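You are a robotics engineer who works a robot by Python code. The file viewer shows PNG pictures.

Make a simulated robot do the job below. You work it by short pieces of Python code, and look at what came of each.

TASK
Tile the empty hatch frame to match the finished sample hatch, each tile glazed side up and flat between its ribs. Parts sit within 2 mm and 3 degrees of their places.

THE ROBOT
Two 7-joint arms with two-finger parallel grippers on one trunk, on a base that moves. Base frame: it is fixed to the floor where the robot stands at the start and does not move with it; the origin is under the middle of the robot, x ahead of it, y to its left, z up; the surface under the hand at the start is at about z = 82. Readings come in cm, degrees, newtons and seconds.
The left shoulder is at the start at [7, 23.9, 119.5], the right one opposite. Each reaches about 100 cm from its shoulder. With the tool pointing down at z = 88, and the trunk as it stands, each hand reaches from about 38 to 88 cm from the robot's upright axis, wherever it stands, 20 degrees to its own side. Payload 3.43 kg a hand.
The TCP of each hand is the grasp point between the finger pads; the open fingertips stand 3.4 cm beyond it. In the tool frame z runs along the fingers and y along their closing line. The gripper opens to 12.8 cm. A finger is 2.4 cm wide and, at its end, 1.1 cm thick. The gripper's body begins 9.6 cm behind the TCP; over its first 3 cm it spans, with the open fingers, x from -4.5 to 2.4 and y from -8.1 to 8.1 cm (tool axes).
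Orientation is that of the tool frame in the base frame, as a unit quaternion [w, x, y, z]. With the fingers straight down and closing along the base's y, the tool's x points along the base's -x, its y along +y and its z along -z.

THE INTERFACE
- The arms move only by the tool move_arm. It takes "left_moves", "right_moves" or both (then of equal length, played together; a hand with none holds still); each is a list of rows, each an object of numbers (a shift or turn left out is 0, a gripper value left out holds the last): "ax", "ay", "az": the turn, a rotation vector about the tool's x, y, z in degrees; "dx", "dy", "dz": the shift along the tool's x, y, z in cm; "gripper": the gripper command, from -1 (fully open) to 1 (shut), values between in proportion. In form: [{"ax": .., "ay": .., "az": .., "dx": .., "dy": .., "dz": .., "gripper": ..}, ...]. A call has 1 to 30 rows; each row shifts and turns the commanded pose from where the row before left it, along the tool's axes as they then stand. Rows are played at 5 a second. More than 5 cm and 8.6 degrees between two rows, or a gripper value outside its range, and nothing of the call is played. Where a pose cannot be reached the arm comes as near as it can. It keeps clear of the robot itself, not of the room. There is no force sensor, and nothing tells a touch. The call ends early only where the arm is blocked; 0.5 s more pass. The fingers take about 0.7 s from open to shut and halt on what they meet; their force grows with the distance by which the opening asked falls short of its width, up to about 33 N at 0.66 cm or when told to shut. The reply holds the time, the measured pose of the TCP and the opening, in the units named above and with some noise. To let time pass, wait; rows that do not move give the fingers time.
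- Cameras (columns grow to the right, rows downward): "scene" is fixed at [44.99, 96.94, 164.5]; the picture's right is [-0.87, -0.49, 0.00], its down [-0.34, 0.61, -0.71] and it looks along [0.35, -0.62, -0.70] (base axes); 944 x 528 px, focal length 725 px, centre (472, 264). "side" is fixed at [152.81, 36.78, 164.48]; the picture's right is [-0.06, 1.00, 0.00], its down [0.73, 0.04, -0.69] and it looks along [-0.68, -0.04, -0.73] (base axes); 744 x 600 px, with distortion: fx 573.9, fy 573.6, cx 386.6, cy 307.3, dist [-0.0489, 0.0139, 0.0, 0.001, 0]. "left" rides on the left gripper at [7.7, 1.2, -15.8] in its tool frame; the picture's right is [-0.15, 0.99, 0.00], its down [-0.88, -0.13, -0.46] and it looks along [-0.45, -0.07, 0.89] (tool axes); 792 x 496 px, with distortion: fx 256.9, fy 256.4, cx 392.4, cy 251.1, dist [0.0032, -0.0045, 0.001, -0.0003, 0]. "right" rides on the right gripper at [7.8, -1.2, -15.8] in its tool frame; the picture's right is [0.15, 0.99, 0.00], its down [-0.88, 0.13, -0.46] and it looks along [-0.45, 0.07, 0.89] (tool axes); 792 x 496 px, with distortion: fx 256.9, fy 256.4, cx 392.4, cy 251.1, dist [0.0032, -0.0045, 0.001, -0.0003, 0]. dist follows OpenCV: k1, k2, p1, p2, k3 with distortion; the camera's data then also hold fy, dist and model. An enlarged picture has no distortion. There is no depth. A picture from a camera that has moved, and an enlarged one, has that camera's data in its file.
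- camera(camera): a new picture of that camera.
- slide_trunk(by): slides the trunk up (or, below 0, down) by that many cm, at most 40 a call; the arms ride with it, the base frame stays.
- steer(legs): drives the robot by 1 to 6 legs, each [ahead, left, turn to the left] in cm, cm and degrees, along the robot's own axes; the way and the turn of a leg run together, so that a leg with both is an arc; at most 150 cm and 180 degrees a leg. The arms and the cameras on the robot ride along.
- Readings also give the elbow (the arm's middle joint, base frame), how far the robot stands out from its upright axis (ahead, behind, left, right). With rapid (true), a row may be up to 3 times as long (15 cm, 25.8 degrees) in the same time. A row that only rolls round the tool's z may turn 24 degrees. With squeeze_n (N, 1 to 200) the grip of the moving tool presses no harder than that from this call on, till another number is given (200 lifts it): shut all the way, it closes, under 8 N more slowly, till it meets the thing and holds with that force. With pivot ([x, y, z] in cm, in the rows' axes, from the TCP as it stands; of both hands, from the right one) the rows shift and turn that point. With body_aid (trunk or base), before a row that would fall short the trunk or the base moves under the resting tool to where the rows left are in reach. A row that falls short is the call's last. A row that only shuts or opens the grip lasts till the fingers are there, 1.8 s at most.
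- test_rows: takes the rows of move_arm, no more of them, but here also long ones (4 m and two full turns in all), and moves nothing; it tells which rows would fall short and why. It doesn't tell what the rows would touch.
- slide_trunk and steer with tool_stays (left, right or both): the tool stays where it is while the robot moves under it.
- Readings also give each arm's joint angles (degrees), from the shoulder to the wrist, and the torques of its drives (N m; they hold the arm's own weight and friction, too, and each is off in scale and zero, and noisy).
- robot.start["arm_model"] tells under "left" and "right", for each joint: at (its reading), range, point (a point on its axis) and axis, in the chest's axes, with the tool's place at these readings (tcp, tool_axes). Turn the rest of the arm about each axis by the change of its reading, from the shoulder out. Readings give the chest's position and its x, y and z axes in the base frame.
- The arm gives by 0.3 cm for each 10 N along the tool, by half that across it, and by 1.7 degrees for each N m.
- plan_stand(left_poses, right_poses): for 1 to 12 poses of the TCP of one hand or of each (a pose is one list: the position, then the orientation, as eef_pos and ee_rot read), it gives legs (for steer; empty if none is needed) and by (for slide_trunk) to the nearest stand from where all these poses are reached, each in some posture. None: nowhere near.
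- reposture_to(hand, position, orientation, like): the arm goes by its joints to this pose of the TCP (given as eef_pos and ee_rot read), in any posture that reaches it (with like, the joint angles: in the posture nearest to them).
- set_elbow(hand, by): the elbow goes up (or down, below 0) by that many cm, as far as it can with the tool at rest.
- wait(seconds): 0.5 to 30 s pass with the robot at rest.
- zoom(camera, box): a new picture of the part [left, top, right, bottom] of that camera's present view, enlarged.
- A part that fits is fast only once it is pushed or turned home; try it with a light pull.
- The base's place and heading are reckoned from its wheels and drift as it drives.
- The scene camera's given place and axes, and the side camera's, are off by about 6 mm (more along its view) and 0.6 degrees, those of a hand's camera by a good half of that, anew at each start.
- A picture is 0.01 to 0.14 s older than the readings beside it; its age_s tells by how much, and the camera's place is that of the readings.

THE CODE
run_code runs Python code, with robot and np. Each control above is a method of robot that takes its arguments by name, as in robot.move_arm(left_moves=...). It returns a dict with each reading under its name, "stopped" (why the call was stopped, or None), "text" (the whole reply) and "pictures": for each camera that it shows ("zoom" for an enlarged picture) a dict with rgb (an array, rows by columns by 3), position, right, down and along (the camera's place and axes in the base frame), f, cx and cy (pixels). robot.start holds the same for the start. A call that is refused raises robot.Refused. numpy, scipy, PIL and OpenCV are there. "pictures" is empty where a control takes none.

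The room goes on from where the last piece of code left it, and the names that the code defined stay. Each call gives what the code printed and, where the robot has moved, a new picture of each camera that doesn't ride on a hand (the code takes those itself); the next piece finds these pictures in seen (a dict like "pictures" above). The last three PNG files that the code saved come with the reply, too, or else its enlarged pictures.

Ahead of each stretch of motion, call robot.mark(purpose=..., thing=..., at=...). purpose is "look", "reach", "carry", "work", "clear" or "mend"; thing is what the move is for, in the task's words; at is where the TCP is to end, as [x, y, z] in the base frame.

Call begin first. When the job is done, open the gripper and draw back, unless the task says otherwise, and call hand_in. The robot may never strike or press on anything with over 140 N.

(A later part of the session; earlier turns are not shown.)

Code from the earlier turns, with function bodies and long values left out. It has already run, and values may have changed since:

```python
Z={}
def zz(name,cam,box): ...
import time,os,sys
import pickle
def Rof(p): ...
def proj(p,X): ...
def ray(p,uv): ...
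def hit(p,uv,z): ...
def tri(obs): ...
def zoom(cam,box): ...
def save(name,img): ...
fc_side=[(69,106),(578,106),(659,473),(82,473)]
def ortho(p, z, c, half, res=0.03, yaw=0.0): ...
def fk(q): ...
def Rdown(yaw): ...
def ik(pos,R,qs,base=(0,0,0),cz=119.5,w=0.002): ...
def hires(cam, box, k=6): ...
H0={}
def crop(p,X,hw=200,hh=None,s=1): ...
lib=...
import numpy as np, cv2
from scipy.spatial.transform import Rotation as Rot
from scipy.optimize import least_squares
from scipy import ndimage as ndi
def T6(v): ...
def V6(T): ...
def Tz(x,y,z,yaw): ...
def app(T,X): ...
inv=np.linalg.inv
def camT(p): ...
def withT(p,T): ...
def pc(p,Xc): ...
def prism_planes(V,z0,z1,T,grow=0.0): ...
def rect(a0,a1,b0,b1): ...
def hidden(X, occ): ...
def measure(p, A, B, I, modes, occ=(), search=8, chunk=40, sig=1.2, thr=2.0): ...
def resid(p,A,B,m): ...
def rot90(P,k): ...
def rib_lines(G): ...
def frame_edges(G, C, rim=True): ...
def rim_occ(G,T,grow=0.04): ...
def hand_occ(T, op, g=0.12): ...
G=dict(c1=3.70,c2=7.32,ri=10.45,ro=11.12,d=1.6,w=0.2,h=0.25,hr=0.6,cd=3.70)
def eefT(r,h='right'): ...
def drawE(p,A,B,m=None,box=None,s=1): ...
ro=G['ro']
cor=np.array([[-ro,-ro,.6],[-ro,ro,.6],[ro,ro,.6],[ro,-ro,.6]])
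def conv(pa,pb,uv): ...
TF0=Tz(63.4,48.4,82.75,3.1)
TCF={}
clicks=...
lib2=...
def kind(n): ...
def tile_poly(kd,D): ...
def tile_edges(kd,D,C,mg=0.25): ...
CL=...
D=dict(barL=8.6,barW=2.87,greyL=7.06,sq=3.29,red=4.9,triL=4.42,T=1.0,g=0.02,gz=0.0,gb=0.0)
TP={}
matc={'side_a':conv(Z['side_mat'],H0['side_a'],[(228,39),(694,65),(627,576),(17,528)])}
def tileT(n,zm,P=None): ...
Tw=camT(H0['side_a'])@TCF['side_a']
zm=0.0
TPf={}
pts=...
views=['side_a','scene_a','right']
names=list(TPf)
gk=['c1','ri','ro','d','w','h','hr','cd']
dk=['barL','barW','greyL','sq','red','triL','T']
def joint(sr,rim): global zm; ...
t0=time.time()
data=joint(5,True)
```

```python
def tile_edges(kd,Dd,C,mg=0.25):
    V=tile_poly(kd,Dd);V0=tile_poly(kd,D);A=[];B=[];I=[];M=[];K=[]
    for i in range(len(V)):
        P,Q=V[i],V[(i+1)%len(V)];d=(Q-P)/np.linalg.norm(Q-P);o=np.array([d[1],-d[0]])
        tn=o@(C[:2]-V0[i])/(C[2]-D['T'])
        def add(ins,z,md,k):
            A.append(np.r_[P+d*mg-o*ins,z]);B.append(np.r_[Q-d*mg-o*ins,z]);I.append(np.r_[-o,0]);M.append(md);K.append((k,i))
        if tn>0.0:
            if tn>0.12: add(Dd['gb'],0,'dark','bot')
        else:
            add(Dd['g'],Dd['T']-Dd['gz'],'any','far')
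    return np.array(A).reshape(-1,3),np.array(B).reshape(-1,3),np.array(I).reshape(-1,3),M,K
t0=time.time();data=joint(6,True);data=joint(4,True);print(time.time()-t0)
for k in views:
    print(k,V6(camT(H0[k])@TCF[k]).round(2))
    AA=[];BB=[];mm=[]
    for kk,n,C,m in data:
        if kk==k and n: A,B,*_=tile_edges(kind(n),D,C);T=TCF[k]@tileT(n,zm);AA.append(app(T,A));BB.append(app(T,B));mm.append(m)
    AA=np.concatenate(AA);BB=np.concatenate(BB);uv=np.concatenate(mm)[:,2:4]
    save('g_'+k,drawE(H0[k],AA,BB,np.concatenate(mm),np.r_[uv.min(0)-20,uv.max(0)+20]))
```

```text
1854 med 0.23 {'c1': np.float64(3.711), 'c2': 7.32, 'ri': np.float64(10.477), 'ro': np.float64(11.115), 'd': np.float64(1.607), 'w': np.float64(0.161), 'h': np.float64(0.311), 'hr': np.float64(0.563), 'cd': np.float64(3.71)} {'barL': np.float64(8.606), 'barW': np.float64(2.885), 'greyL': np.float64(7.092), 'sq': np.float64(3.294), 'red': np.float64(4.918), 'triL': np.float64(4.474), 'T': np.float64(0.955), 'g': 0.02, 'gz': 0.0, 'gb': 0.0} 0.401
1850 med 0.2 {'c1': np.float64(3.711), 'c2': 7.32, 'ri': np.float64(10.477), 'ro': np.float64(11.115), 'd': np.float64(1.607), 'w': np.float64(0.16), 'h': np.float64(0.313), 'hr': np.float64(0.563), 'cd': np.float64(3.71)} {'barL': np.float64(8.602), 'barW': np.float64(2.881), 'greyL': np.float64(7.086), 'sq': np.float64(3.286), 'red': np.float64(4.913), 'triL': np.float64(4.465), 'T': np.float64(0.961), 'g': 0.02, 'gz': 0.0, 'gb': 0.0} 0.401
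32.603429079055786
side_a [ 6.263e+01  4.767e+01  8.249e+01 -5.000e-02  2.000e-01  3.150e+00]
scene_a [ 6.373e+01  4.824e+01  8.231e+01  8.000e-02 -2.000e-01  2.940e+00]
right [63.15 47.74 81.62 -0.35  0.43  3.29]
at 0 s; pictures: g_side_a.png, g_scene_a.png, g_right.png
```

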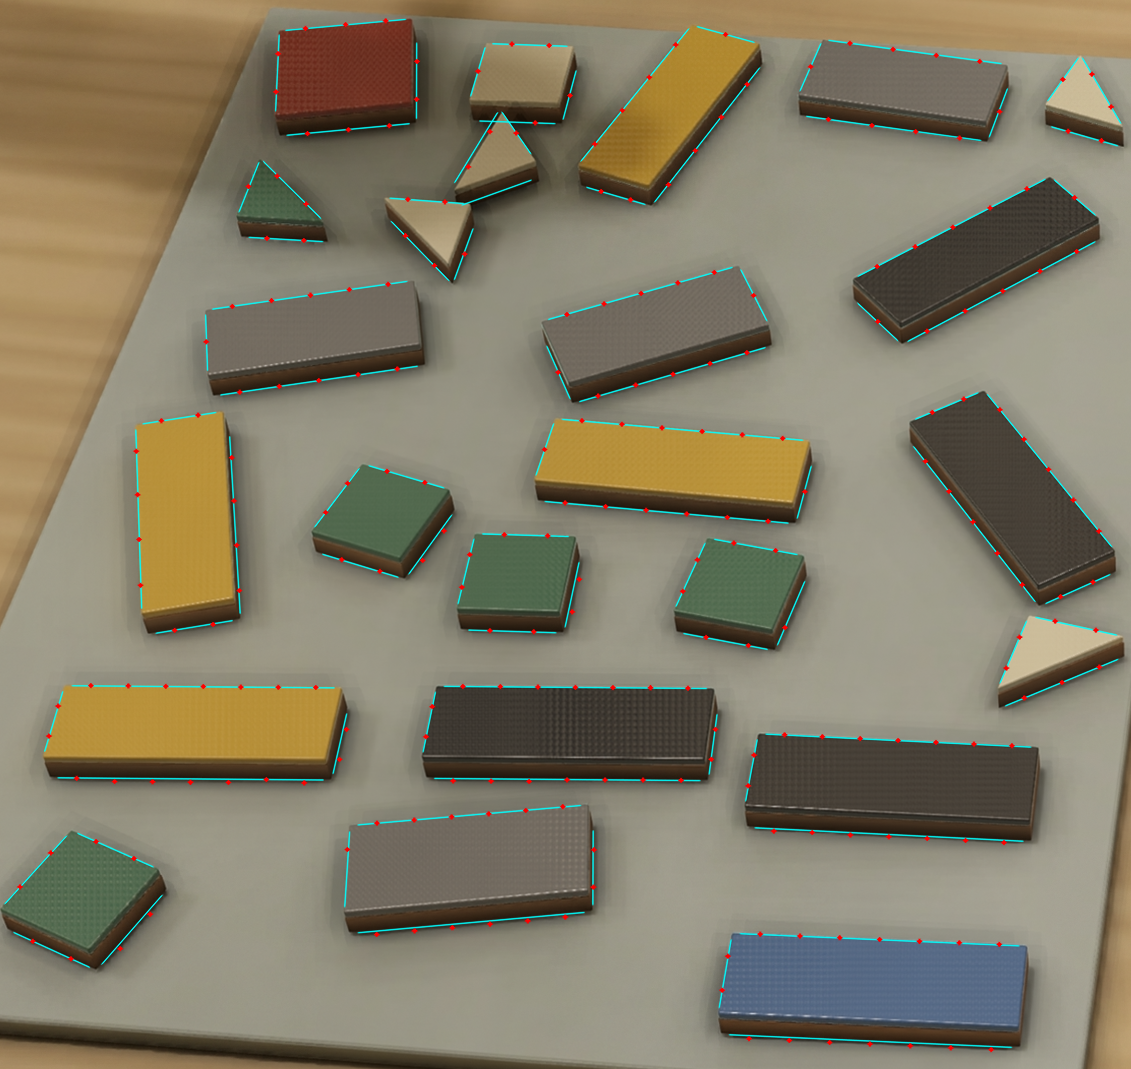

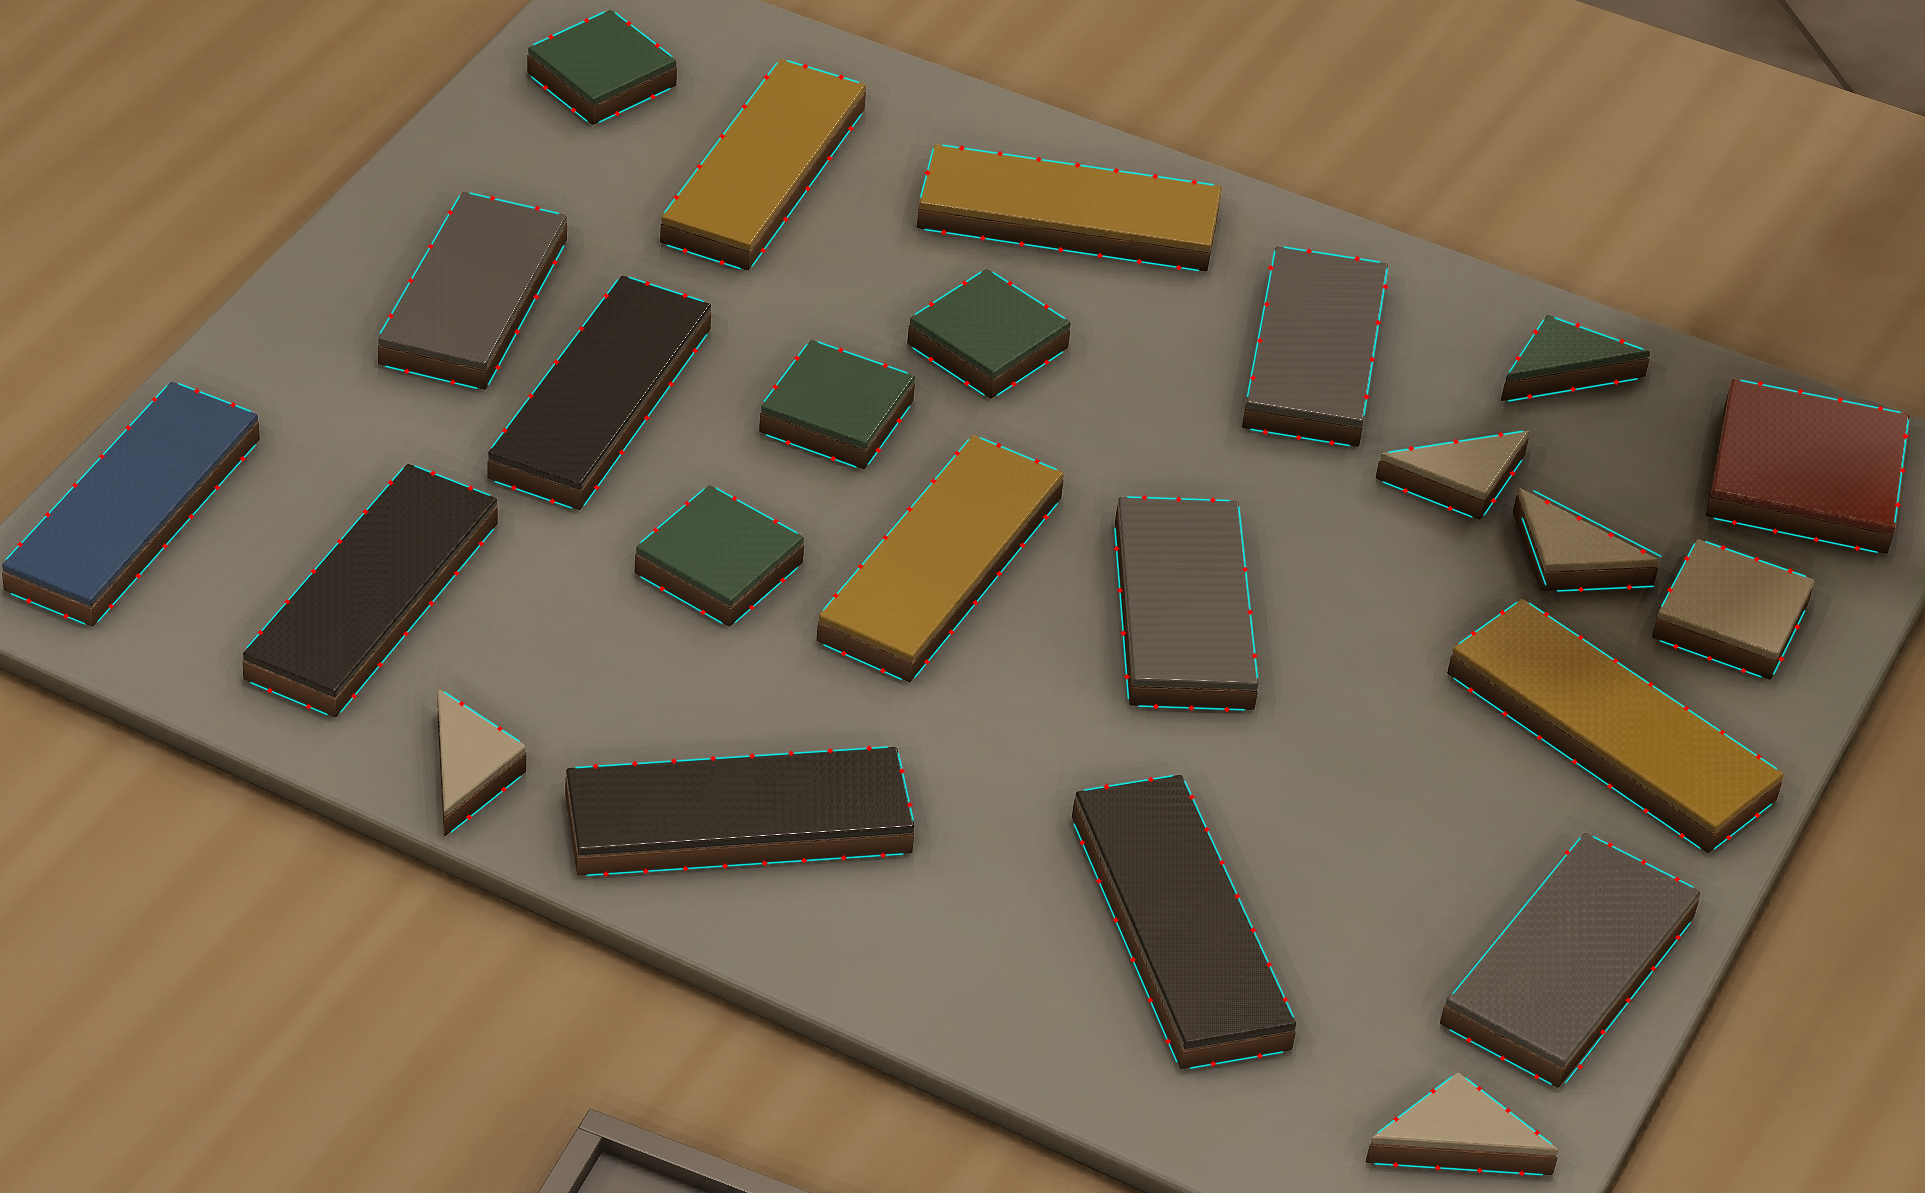

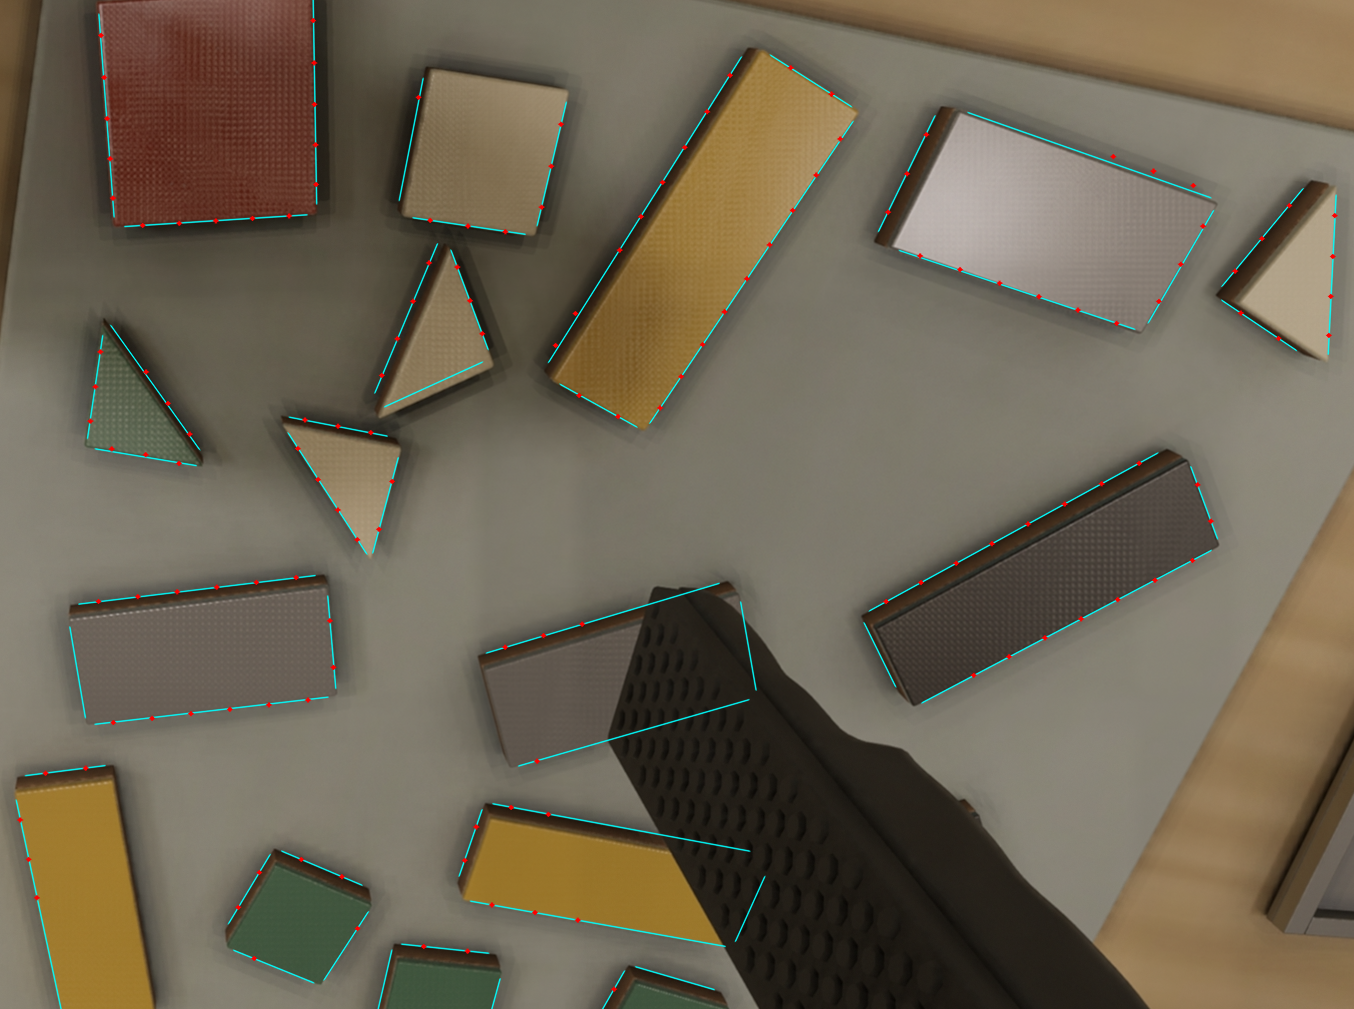

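```python
Hf=hires('right',[205,195,590,345]);pickle.dump(Hf,open('Hf.pkl','wb'))
X0=inv(eefT(robot.start))@camT(Hf);print(X0.round(4))
save('f1',np.clip(Hf['rgb'].astype(float)*2.2,0,255)[:, :1100]);save('f2',np.clip(Hf['rgb'].astype(float)*2.2,0,255)[:, 1300:])
Tn=inv(X0)
print(pc(Hf,app(Tn,[[1.2,-6.4,3.4],[-1.2,-6.4,3.4],[1.2,6.4,3.4],[-1.2,6.4,3.4]])))
```

```text
[[ 1.45800e-01 -8.80500e-01 -4.51100e-01  7.70130e+00]
 [ 9.89300e-01  1.29000e-01  6.80000e-02 -1.11130e+00]
 [-1.70000e-03 -4.56200e-01  8.89900e-01 -1.56624e+01]
 [ 0.00000e+00  0.00000e+00  0.00000e+00  1.00000e+00]]
[[ 632.75396604   52.74123805]
 [ 632.33311495  225.64965638]
 [1609.02235049  189.58682512]
 [1559.42896943  348.59771568]]
at 0 s; pictures: f1.png, f2.png
```

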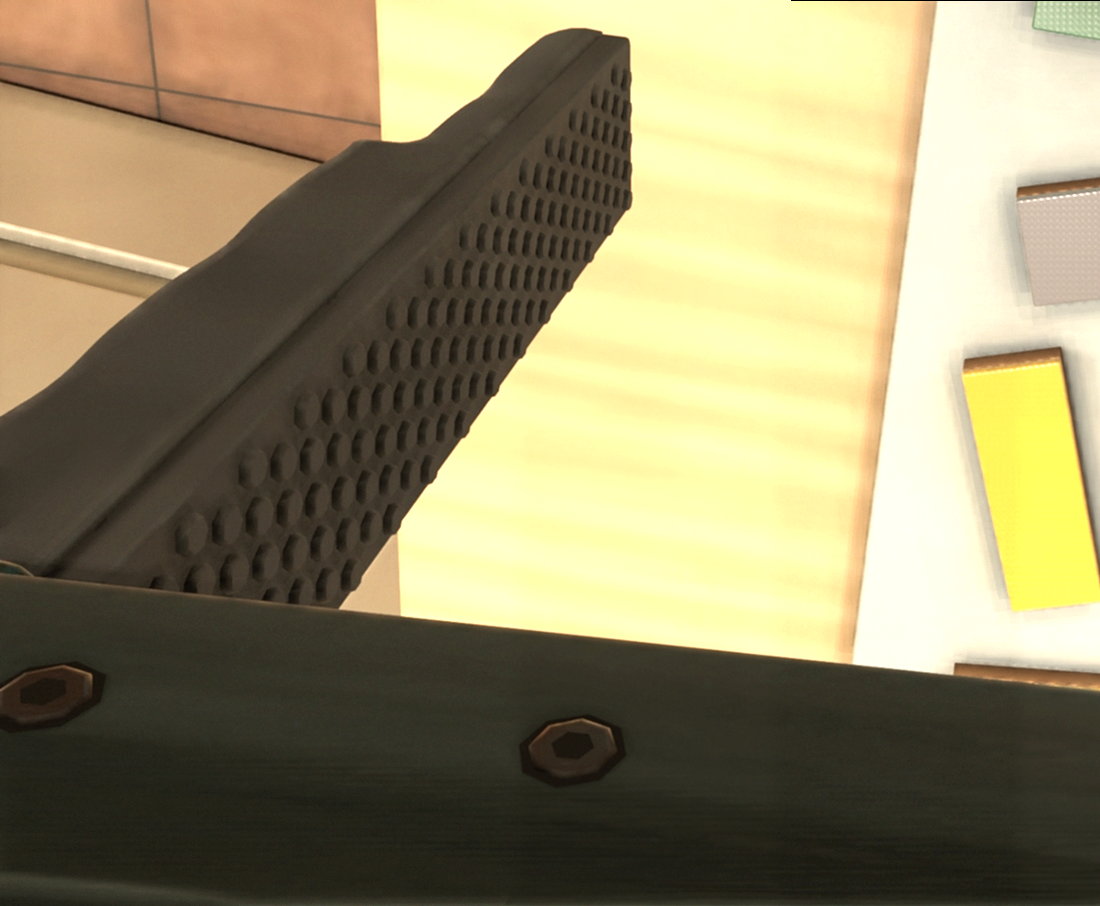

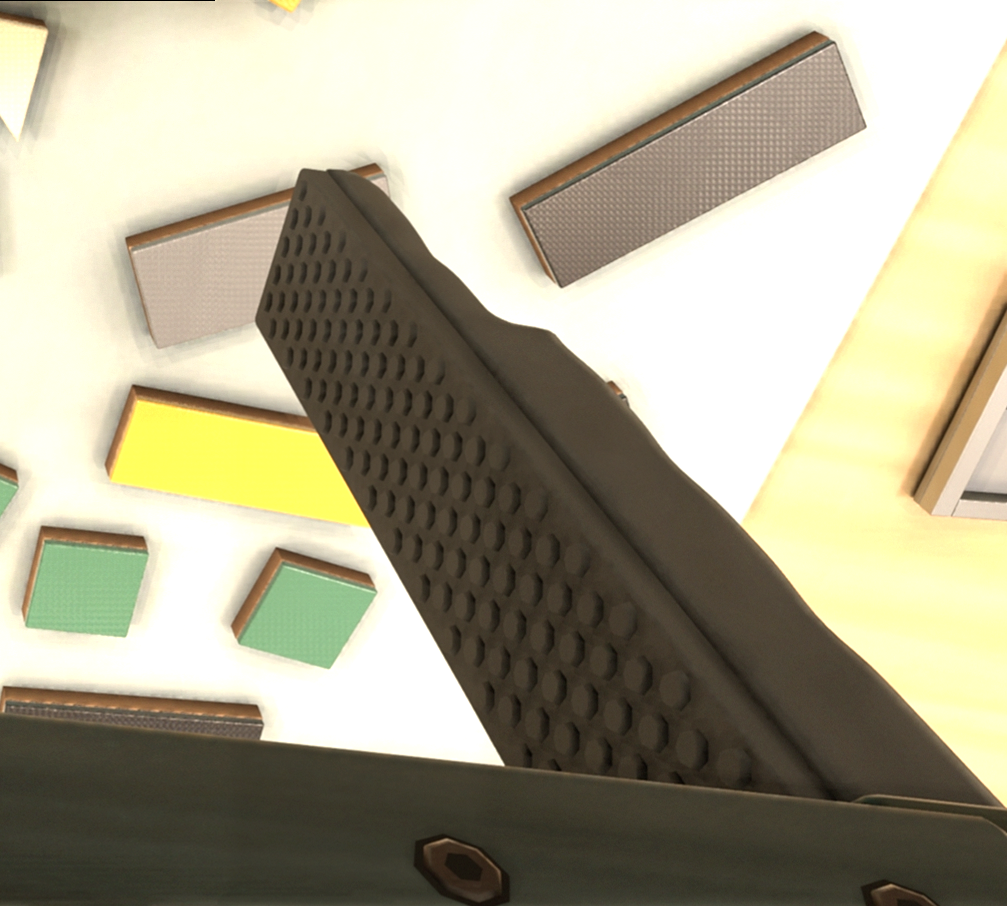

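```python
LOG=[]
robot.mark(purpose="reach",thing="tiles and hatch frame",at=[61,59,106.6])
r=robot.steer(legs=[[12.6,31.3,25]]);LOG.append(('steer',{k:v for k,v in r.items() if k!='pictures'}))
print(r['text']);print(r['pictures'].keys())
```

```text
t: 3.0
left_eef_pos: [26.17, 87.07, 111.07]
left_ee_rot: [-0.001, -0.222, 0.975, 0.0]
left_opening: 12.78
left_joint angles: [-12.0, 124.4, 17.4, 126.8, 119.2, -72.7, 41.3]
left_joint torques: [11.44, 19.69, 7.75, -5.05, -0.13, -0.27, -0.17]
left_elbow: [-6.42, 92.71, 143.5]
right_eef_pos: [60.33, 60.12, 106.58]
right_ee_rot: [-0.001, -0.222, 0.975, -0.001]
right_opening: 12.82
right_joint angles: [88.9, 11.8, -71.0, 87.6, -92.1, 108.7, -104.8]
right_joint torques: [27.06, -0.69, 11.14, 2.13, -0.3, -0.34, 0.15]
right_elbow: [62.73, 27.9, 119.61]
trunk travel left (down, up): [-67.5, 26.5]
robot x, y, heading: [5.46, 33.46, 25.7]
stands out: [66.2, 29.9, 67.7, 37.2]
chest position: [5.58, 33.71, 119.37]
chest axes: [[0.9019, 0.4319, -0.0036], [-0.4319, 0.9019, -0.001], [0.0028, 0.0024, 1.0]]
dict_keys([])
at 3 s; pictures: scene, side
```

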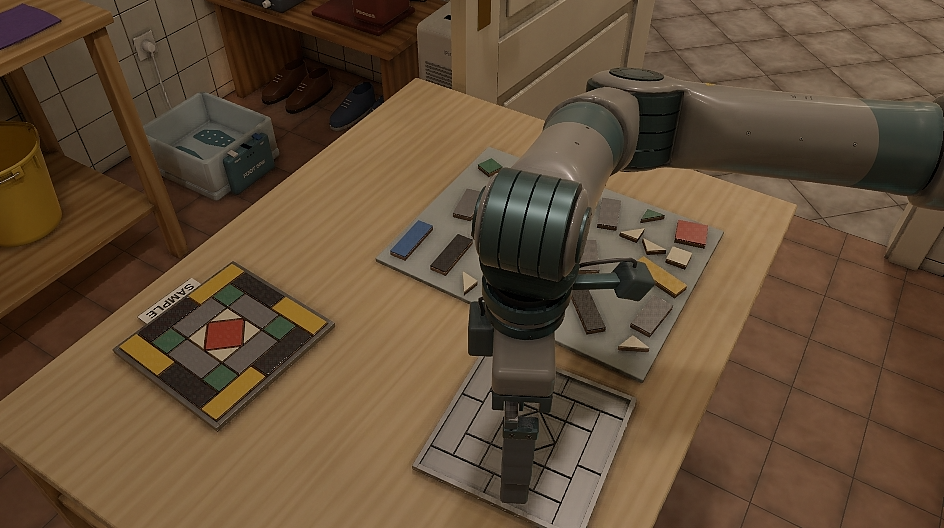

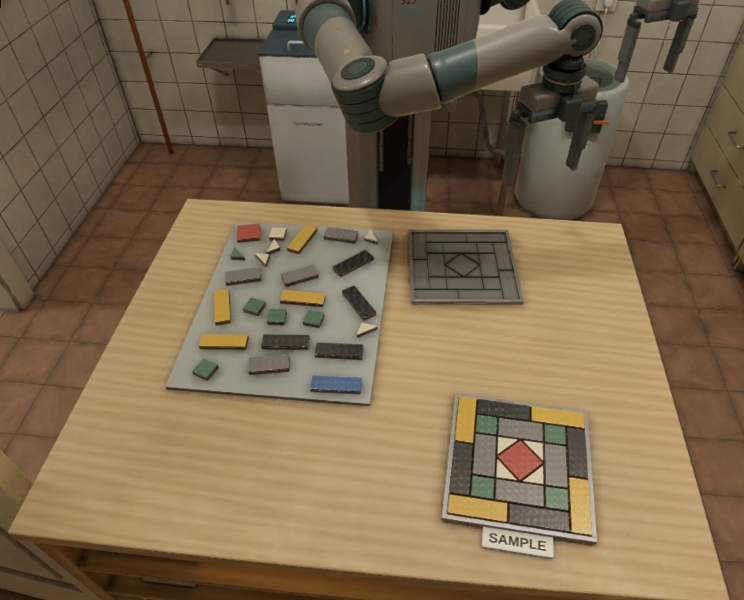

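```python
np.set_printoptions(suppress=True,linewidth=160,precision=3)
def camnow():
    p=robot.camera(camera='right')['pictures']['right'];return p
p=camnow();print(p['position'],p['right'],p['down'],p['along'],p['age_s']);print(inv(eefT(r))@camT(p))
TF=Tz(63.15,47.9,82.2,3.2)
uv=proj(p,app(TF,cor));print(uv)
V1=hires('right',np.r_[uv.min(0)-np.array([95,10]),uv.max(0)+10]);print(V1['n'])
save('v1',V1['rgb'])
```

```text
[ 53.97  55.8  122.15] [-0.558  0.83  -0.001] [0.739 0.498 0.454] [ 0.377  0.253 -0.891] 0.051
[[  0.144  -0.881  -0.451   7.641]
 [  0.99    0.128   0.066  -1.164]
 [  0.     -0.456   0.89  -15.55 ]
 [  0.      0.      0.      1.   ]]
[[258.436   5.069]
 [419.036 115.254]
 [346.487 242.784]
 [212.078 173.887]]
12
at 3 s; pictures: v1.png
```

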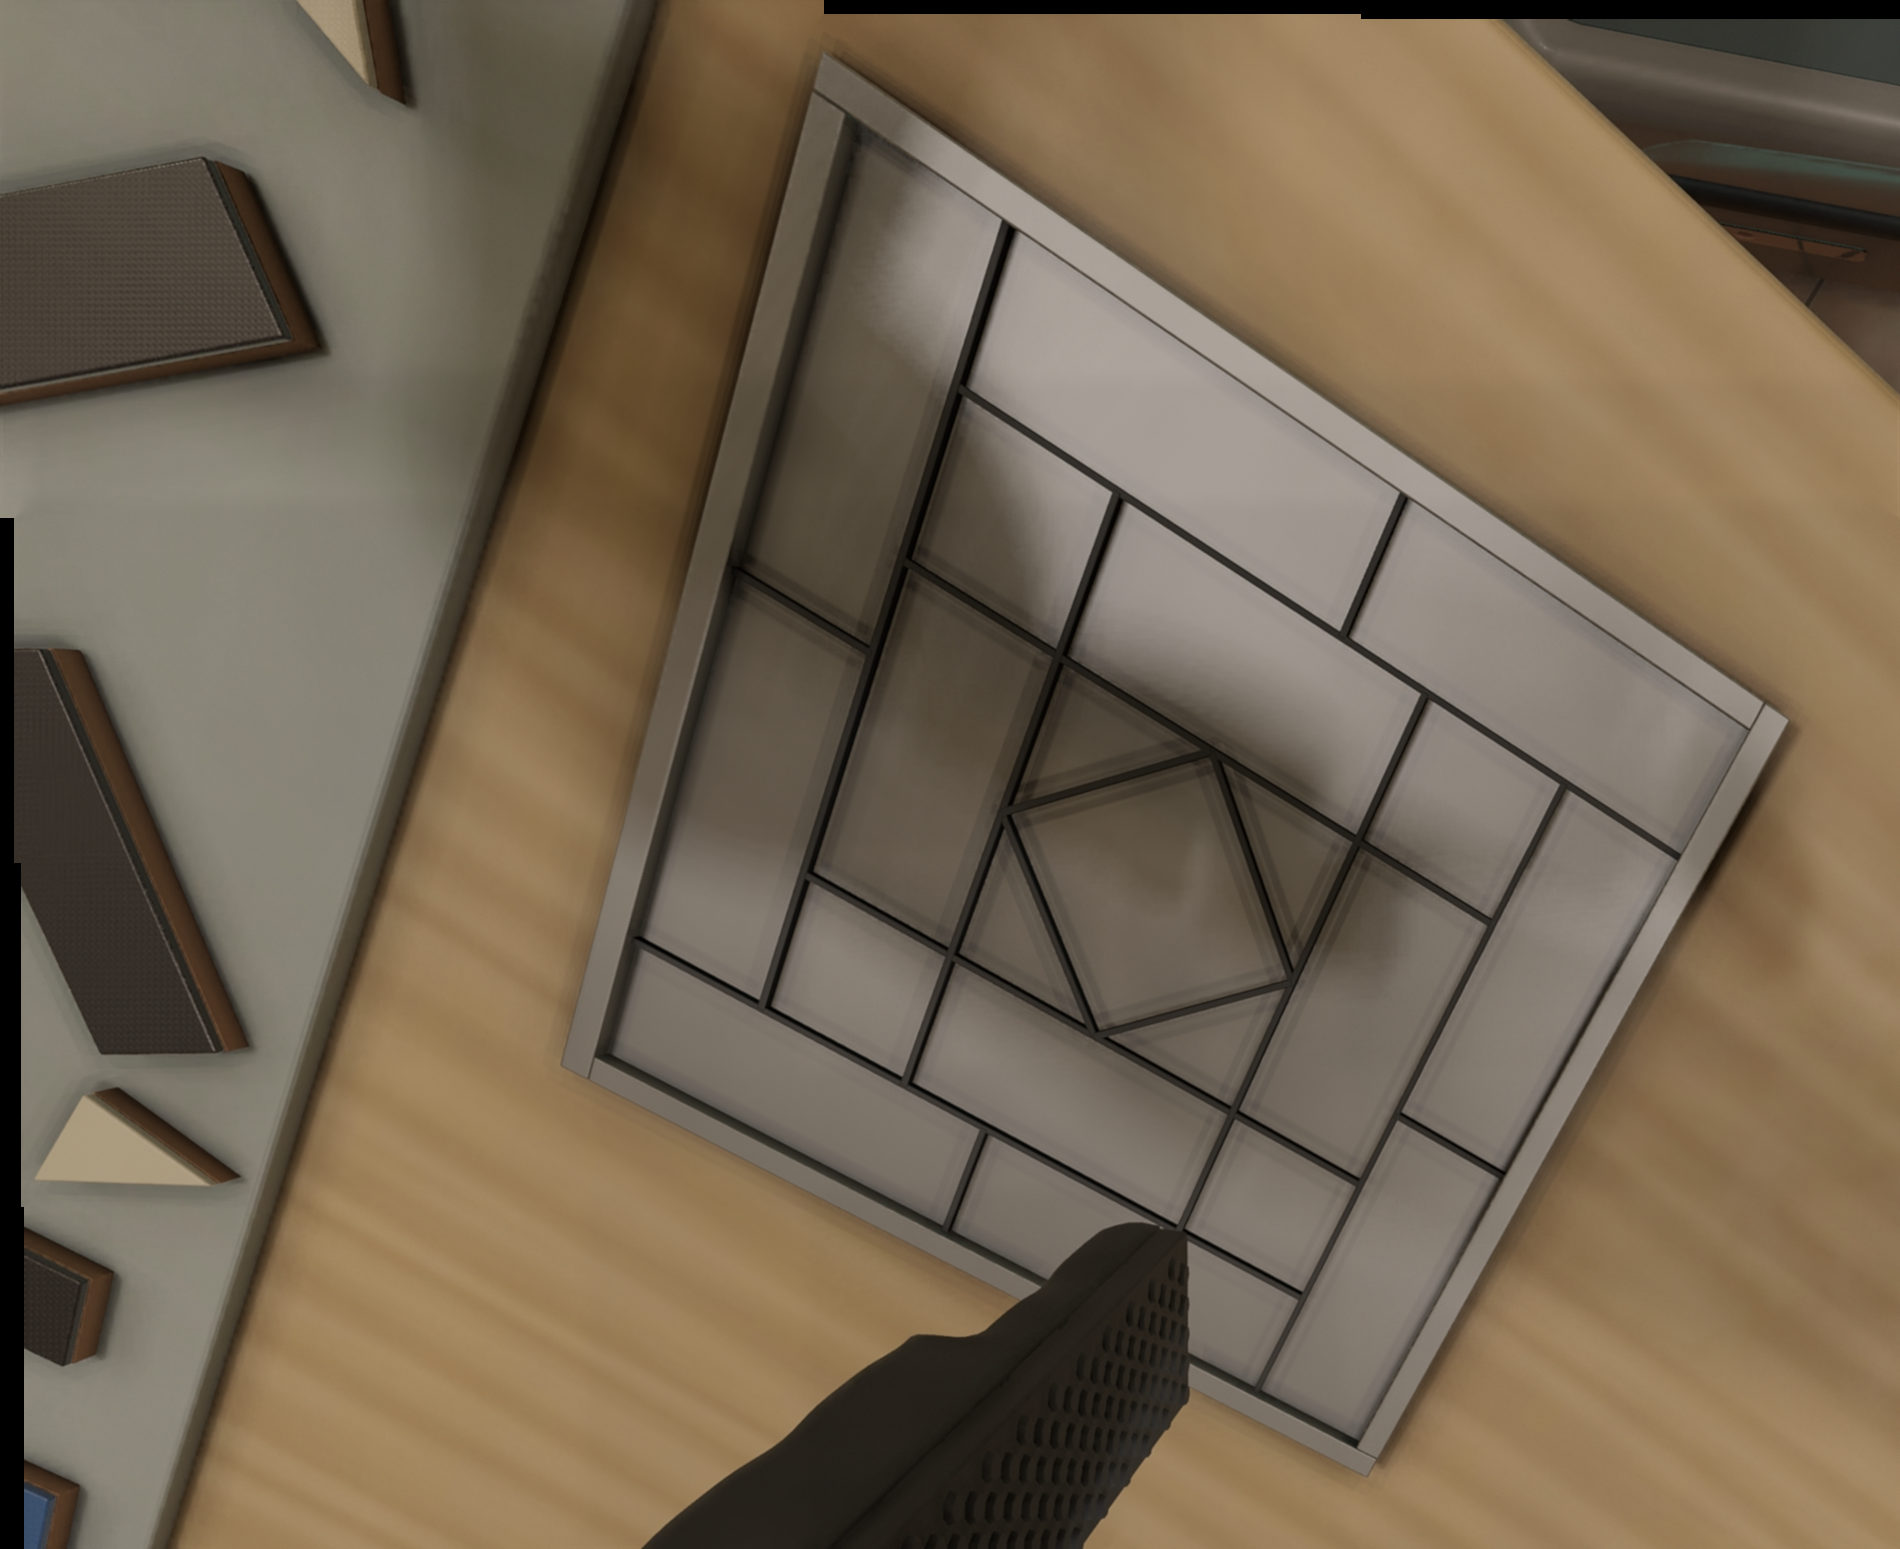

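```python
def fit_frame(p,T,occ=[],srs=(10,5,3),rim=False,Gm=None):
    Gm=Gm or G
    for sr in srs:
        C=inv(T)[:3,3];A,B,I,M,K=frame_edges(Gm,C,rim);ro_=rim_occ(Gm,T)
        m=measure(p,app(T,A),app(T,B),I@T[:3,:3].T,M,{e:(occ+ro_ if K[e]=='rib' else occ) for e in range(len(K))},search=sr)
        s=least_squares(lambda v:resid(p,app(T@T6(v),A),app(T@T6(v),B),m),np.zeros(6),loss='cauchy',f_scale=max(.5,sr/5));T=T@T6(s.x)
    return T,m,s.fun,K
T0=inv(camT(V1))@TF
s=least_squares(lambda v:(pc(V1,app(T0@T6(v),cor))-np.array([(824,53),(1789,720),(1368,1477),(560,1062)])).ravel(),np.zeros(6))
T1,m,res,K=fit_frame(V1,T0@T6(s.x),hand_occ(inv(X0),12.8,0.4))
print(len(m),np.median(np.abs(res)),np.std(res),V6(camT(V1)@T1))
T2,m,res,K=fit_frame(V1,T1,hand_occ(inv(X0),12.8,0.4),(4,),True)
print(len(m),np.median(np.abs(res)),np.std(res),V6(camT(V1)@T2))
Kk=np.array(K)[m[:,0].astype(int)]
for k in set(K): 
    if (Kk==k).any(): print(k,(Kk==k).sum(),np.median(res[Kk==k]).round(2),np.std(res[Kk==k]).round(2))
# refit T2 tile
TPf['T2']+=np.array([0.25,0.05,0]);data=joint(6,True);data=joint(4,True)
for n in TPf: print(n,TPf[n].round(2))
def polydist(P,Q):
    def sd(P,Q):
        d=np.roll(Q,-1,0)-Q;n=np.c_[d[:,1],-d[:,0]];n/=np.linalg.norm(n,axis=1,keepdims=True)
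        return ((P[:,None]-Q[None])*n[None]).sum(-1).min(0).max()
    return max(sd(P,Q),sd(Q,P))
def p2(T,V): return app(T,np.c_[V,np.zeros(len(V))])[:,:2]
def room(n,rot,others,extra=0.5):
    V=tile_poly(kind(n),D);V=p2(Tz(0,0,0,-rot),V);w=np.ptp(V[:,1]);T=tileT(n,0)@Tz(0,0,0,rot);out=[]
    for F in(rect(-1.25,1.25,w/2,w/2+extra+1.2),rect(-1.25,1.25,-w/2-extra-1.2,-w/2)):
        d={o:polydist(p2(T,F),p2(tileT(o,0),tile_poly(kind(o),D))) for o in others if o!=n};o=min(d,key=d.get);out.append((o,round(float(d[o]),2)))
    return out
for n in TPf:
    if n[0] in 'CXB':continue
    print(n,'across',room(n,0,TPf),'' if n[0]=='T' else ('ends',room(n,90,TPf)))
```

```text
277 0.18603241988741767 0.2925655741722795 [63.734 46.969 81.91  -0.605  0.104  3.036]
421 0.27631129809766414 0.4318243289580661 [63.724 46.974 81.94  -0.448  0.137  3.055]
rib 277 -0.12 0.35
rim_if 81 0.14 0.46
rim_of 63 0.5 0.44
1861 med 0.19 {'c1': np.float64(3.711), 'c2': 7.32, 'ri': np.float64(10.477), 'ro': np.float64(11.115), 'd': np.float64(1.607), 'w': np.float64(0.16), 'h': np.float64(0.313), 'hr': np.float64(0.564), 'cd': np.float64(3.71)} {'barL': np.float64(8.601), 'barW': np.float64(2.878), 'greyL': np.float64(7.082), 'sq': np.float64(3.282), 'red': np.float64(4.914), 'triL': np.float64(4.468), 'T': np.float64(0.965), 'g': 0.02, 'gz': 0.0, 'gb': 0.0} 0.4
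1858 med 0.19 {'c1': np.float64(3.711), 'c2': 7.32, 'ri': np.float64(10.477), 'ro': np.float64(11.115), 'd': np.float64(1.607), 'w': np.float64(0.16), 'h': np.float64(0.313), 'hr': np.float64(0.564), 'cd': np.float64(3.71)} {'barL': np.float64(8.601), 'barW': np.float64(2.878), 'greyL': np.float64(7.083), 'sq': np.float64(3.282), 'red': np.float64(4.914), 'triL': np.float64(4.466), 'T': np.float64(0.965), 'g': 0.02, 'gz': 0.0, 'gb': 0.0} 0.4
D [  -9.47  -46.62 -171.52]
C [ -9.09 -40.06 177.2 ]
Y1 [ -7.39 -34.43 -22.56]
R1 [  -8.72  -26.05 -102.1 ]
T1 [  -7.76  -19.8  -158.41]
T2 [ -4.47 -39.97 -14.77]
T3 [ -1.2  -41.78  39.04]
X [  -1.92  -48.18 -139.46]
K1 [  0.39 -22.97 128.75]
R2 [  4.4  -45.41 102.33]
R3 [  4.18 -33.76 113.51]
K2 [ 11.78 -21.4   31.61]
Y2 [ 10.68 -32.51  83.26]
Y3 [  12.94  -48.08 -166.92]
G1 [  12.96  -41.7  -110.95]
G2 [ 15.66 -36.95 -92.16]
G3 [ 16.1  -29.84 -13.66]
T4 [  18.4   -20.1  -241.14]
Y4 [ 21.85 -46.    89.52]
K3 [ 21.85 -34.52  89.53]
K4 [ 23.94 -24.53  86.53]
R4 [ 27.04 -36.88  96.56]
G4 [  28.21  -48.07 -116.46]
B [ 31.39 -24.63  87.06]
D across [('X', 3.5), ('C', 0.61)] ('ends', [('X', 1.71), ('C', 4.18)])
Y1 across [('R1', 1.06), ('C', 0.68)] ('ends', [('R1', 2.2), ('T2', 1.64)])
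R1 across [('T1', 4.13), ('T1', 4.42)] ('ends', [('T1', 0.14), ('Y1', 0.48)])
T1 across [('R1', -0.27), ('R1', 3.01)] 
T2 across [('Y1', -0.22), ('C', 1.25)] 
T3 across [('T2', -0.55), ('R2', 0.68)] 
K1 across [('R1', 3.66), ('K2', 2.95)] ('ends', [('R3', 1.75), ('T1', 2.06)])
R2 across [('X', 1.99), ('Y3', 1.8)] ('ends', [('Y3', 2.21), ('T3', 0.96)])
R3 across [('Y1', 3.51), ('Y2', 1.36)] ('ends', [('Y2', 1.8), ('K1', 1.64)])
K2 across [('T4', 5.43), ('Y2', 3.62)] ('ends', [('K1', 2.56), ('T4', 0.24)])
Y2 across [('R3', 1.48), ('G3', 0.61)] ('ends', [('G1', 1.09), ('K2', 1.95)])
Y3 across [('R2', 4.9), ('G1', 1.03)] ('ends', [('Y4', 1.33), ('R2', 0.11)])
G1 across [('Y3', 1.87), ('G2', 2.06)] ('ends', [('G2', -0.03), ('Y3', 1.31)])
G2 across [('K3', 1.36), ('Y2', 0.6)] ('ends', [('G3', 1.85), ('G1', 0.19)])
G3 across [('Y2', 2.59), ('G2', 1.96)] ('ends', [('Y2', 0.17), ('K3', 0.97)])
T4 across [('K2', -0.46), ('K4', 1.31)] 
Y4 across [('Y3', 1.5), ('G4', 1.61)] ('ends', [('G4', 2.94), ('K3', 1.17)])
K3 across [('G2', 1.35), ('R4', 0.01)] ('ends', [('Y4', 1.17), ('K4', -0.26)])
K4 across [('T4', 1.54), ('B', 2.85)] ('ends', [('K3', -0.27), ('T4', 2.84)])
R4 across [('K3', 0.3), ('K3', 5.25)] ('ends', [('K3', 2.97), ('K3', 1.89)])
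G4 across [('Y4', 5.87), ('Y4', 1.39)] ('ends', [('R4', 4.23), ('Y4', 2.35)])
at 3 s; pictures: none, as the robot has not moved
```

```python
def finger_edges(op,hw=1.2,dl=0.0,zt=3.4):
    A=[];B=[];I=[]
    for s in(-1,1):
        y=s*(op/2+dl)
        A+=[[hw-.15,y,zt],[-hw,y,zt-.15],[hw,y+s*0.06,zt]];B+=[[-hw+.15,y,zt],[-hw,y,zt-5],[hw,y+s*0.27,zt]];I+=[[0,s*.3,-1],[1,s*.5,0],[0,0,-1]]
    return np.array(A),np.array(B),np.array(I,float)
uvf=np.array([(630,37),(631,207),(1601,169),(1556,321)],float)
Xn=np.eye(4);Xn[:3,:3]=X0[:3,:3];Xn[:3,3]=[7.75,-1.15,-15.8]
lev=[(eefT(robot.start),TCF['right']),(eefT(r),T1)]
def f(x):
    X=Xn@T6(x[:6]);hw,dl=x[6:8]
    P=np.array([[hw,-6.41-dl,3.4],[-hw,-6.41-dl,3.4],[hw,6.41+dl,3.4],[-hw,6.41+dl,3.4]])
    return np.r_[(pc(Hf,app(inv(X),P))-uvf).ravel()/1.5,np.concatenate([np.degrees((a@X@b)[:2,2])/0.1 for a,b in lev]),x[:3]/.35,x[3:6]/.4,(hw-1.2)/.05,(dl-0.02)/0.03]
s=least_squares(f,np.r_[np.zeros(6),1.2,0]);print(s.x,s.fun)
X=Xn@T6(s.x[:6]);print(X)
TF=eefT(r)@X@T1;print(V6(TF),V6(eefT(robot.start)@X@TCF['right']));TF=Tz(*TF[:3,3],V6(TF)[5])
def pose(x,y,z,yaw):
    T=np.eye(4);T[:3,:3]=Rdown(yaw);T[:3,3]=[x,y,z];return T
def yawof(T): return np.degrees(np.arctan2(-T[0,1],T[1,1]))
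def wrap(a): return (a+180)%360-180
CMD=np.array([60.33,60.12,106.58,25.7])   # x,y,z,yaw of the commanded pose
def gval(op): return float(np.clip(1-op/6.4,-1,1))
def rows_of(P,start=None,g=None):
    T=pose(*(CMD if start is None else start));R=[]
    for i,q in enumerate(P):
        Tn_=pose(*q);v=V6(inv(T)@Tn_);T=Tn_
        row=dict(dx=v[0],dy=v[1],dz=v[2],ax=v[3],ay=v[4],az=v[5]);row={k:round(float(x),4) for k,x in row.items()}
        if g is not None and g[i] is not None: row['gripper']=float(g[i])
        R.append(row)
    return R
def ss(t,a,b):
    u=np.clip((t-a)/(b-a),0,1);return u*u*(3-2*u)
def trap(t,a,b,e=0.28):
    u=np.clip((t-a)/(b-a),0,1);v=1/(1-e)
    return np.where(u<e,v*u*u/(2*e),np.where(u>1-e,1-v*(1-u)**2/(2*e),v*(u-e/2)))
def arc(goal,ztop=None,start=None,vmax=4.5,pre=2,post=2):
    s0=np.array(CMD if start is None else start,float);goal=np.array(goal,float)
    for N in range(max(5,pre+post+3),31):
        t=np.arange(N+1.);h=trap(t,pre*0.75,N-post*0.5)
        P=s0+h[:,None]*(goal-s0)
        if ztop is None: P[:,2]=s0[2]+(goal[2]-s0[2])*trap(t,0,N)
        else: P[:,2]=s0[2]+(ztop-s0[2])*ss(t,0,min(4,N/2))+(goal[2]-ztop)*ss(t,N-min(5,N/2),N)
        d=np.diff(P,axis=0)
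        if np.linalg.norm(d[:,:3],axis=1).max()<=vmax and np.abs(d[:,3]).max()<=8.4: return P[1:]
    raise Exception('too long')
def f2b(q): # frame (a,b,z,yaw) -> base
    return np.r_[app(TF,q[:3]),q[3]+V6(TF)[5]]
goal=f2b([*TPf['K1'][:2],zm+D['T']+1.8+3.4,TPf['K1'][2]-90]);print(goal)
P=arc(goal,pre=0);print(P)
print(robot.test_rows(right_moves=rows_of(P))['text'])
```

```text
[ 0.01   0.13  -0.064 -0.419  0.148  0.411  1.17   0.02 ] [ 0.019  0.685 -0.011 -0.809  0.641 -0.676 -0.681  0.824  0.579 -0.234 -0.469  0.145  0.028  0.372 -0.183 -1.047  0.37   1.027 -0.606  0.006]
[[  0.141  -0.878  -0.457   7.666]
 [  0.99    0.121   0.071  -1.128]
 [ -0.007  -0.463   0.886 -15.917]
 [  0.      0.      0.      1.   ]]
[63.76  47.371 82.211 -0.016 -0.046  2.822] [63.699 47.942 82.252  0.025  0.057  3.   ]
[65.278 24.451 88.776 41.573]
[[ 60.403  59.597 106.355  25.933]
 [ 60.62   58.026 105.679  26.632]
 [ 60.984  55.409 104.552  27.796]
 [ 61.482  51.813 102.977  29.397]
 [ 62.011  48.002 101.21   31.093]
 [ 62.54   44.191  99.444  32.789]
 [ 63.068  40.38   97.678  34.484]
 [ 63.597  36.57   95.911  36.18 ]
 [ 64.125  32.759  94.145  37.876]
 [ 64.624  29.162  92.379  39.476]
 [ 64.987  26.545  90.803  40.641]
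 [ 65.205  24.975  89.677  41.34 ]
 [ 65.278  24.451  89.001  41.573]
 [ 65.278  24.451  88.776  41.573]]
every row is in reach
at 3 s; pictures: scene, side
```

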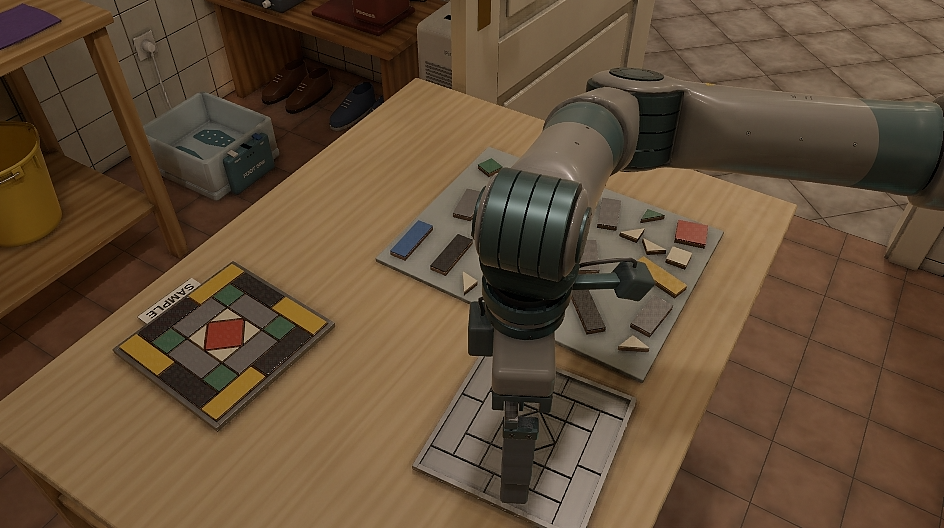

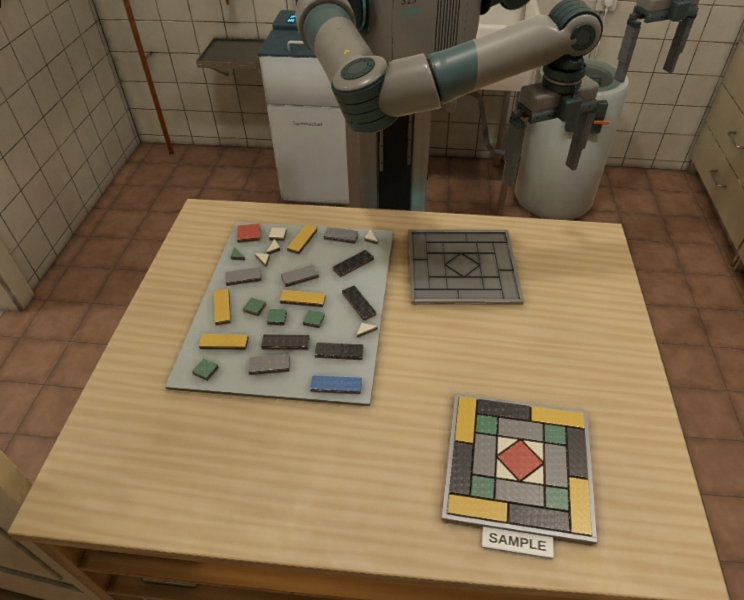

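```python
LAST=r
def play(P,g=None,tag='',**kw):
    global CMD,LAST
    rr=robot.move_arm(right_moves=rows_of(P,g=g),**kw);CMD=np.array(P[-1],float);LAST=rr
    LOG.append((tag,{k:v for k,v in rr.items() if k!='pictures'},CMD.copy()))
    T=eefT(rr);print(f"[{tag}] t={rr['t']} stopped={rr['stopped']} read-cmd={(T[:3,3]-CMD[:3]).round(2)} dyaw={wrap(yawof(T)-CMD[3]):.2f} tilt={np.degrees(T[:2,2]).round(2)} op={rr['right_opening']} q={rr['right_joint angles']} trunk={rr['trunk travel left (down, up)'][1]}")
    if rr['stopped']: print(rr['text'])
    return rr
robot.mark(purpose="reach",thing="black bar tile",at=[65.3,24.45,86.5])
g=[gval(12.8+(9.7-12.8)*ss(i+1,0,len(P)-3)) for i in range(len(P))]
rr=play(P,g,'hover K1',squeeze_n=8);print(rr['text'],rr['pictures'].keys())
p=camnow();print(V6(inv(eefT(rr))@camT(p)),p['age_s'])
V2=hires('right',[200,60,590,330]);print(V2['n'],V2['spread']);save('v2',V2['rgb'])
```

```text
[hover K1] t=7.0 stopped=None read-cmd=[-0.21 -0.08  0.  ] dyaw=-0.25 tilt=[-0.15  0.07] op=9.81 q=[75.7, 62.5, -83.4, 120.0, -98.7, 87.8, -138.5] trunk=26.5
t: 7.0
left_eef_pos: [26.18, 87.05, 111.06]
left_ee_rot: [-0.001, -0.222, 0.975, 0.0]
left_opening: 12.78
left_joint angles: [-12.2, 124.3, 17.3, 126.6, 119.2, -72.7, 41.1]
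left_joint torques: [12.15, 20.78, 7.6, -3.77, -0.05, -0.16, -0.12]
left_elbow: [-6.25, 93.0, 143.05]
right_eef_pos: [65.07, 24.37, 88.78]
right_ee_rot: [-0.001, -0.353, 0.936, 0.001]
right_opening: 9.81
right_joint angles: [75.7, 62.5, -83.4, 120.0, -98.7, 87.8, -138.5]
right_joint torques: [17.38, 4.5, 11.51, 2.99, -0.15, -0.15, 0.16]
right_elbow: [57.53, -8.63, 114.31]
right joints allow a turn about the tool's z of: [310.0, -30.0]
trunk travel left (down, up): [-67.5, 26.5]
robot x, y, heading: [5.46, 33.46, 25.7]
stands out: [55.7, 29.9, 67.6, 67.9]
chest position: [5.44, 33.35, 119.56]
chest axes: [[0.9019, 0.432, -0.0029], [-0.432, 0.9019, -0.0001], [0.0026, 0.0013, 1.0]] dict_keys([])
[  7.582  -1.125 -15.734 -22.408 -19.267  79.889] 0.031
16 0.0
at 7 s; pictures: scene, side
```

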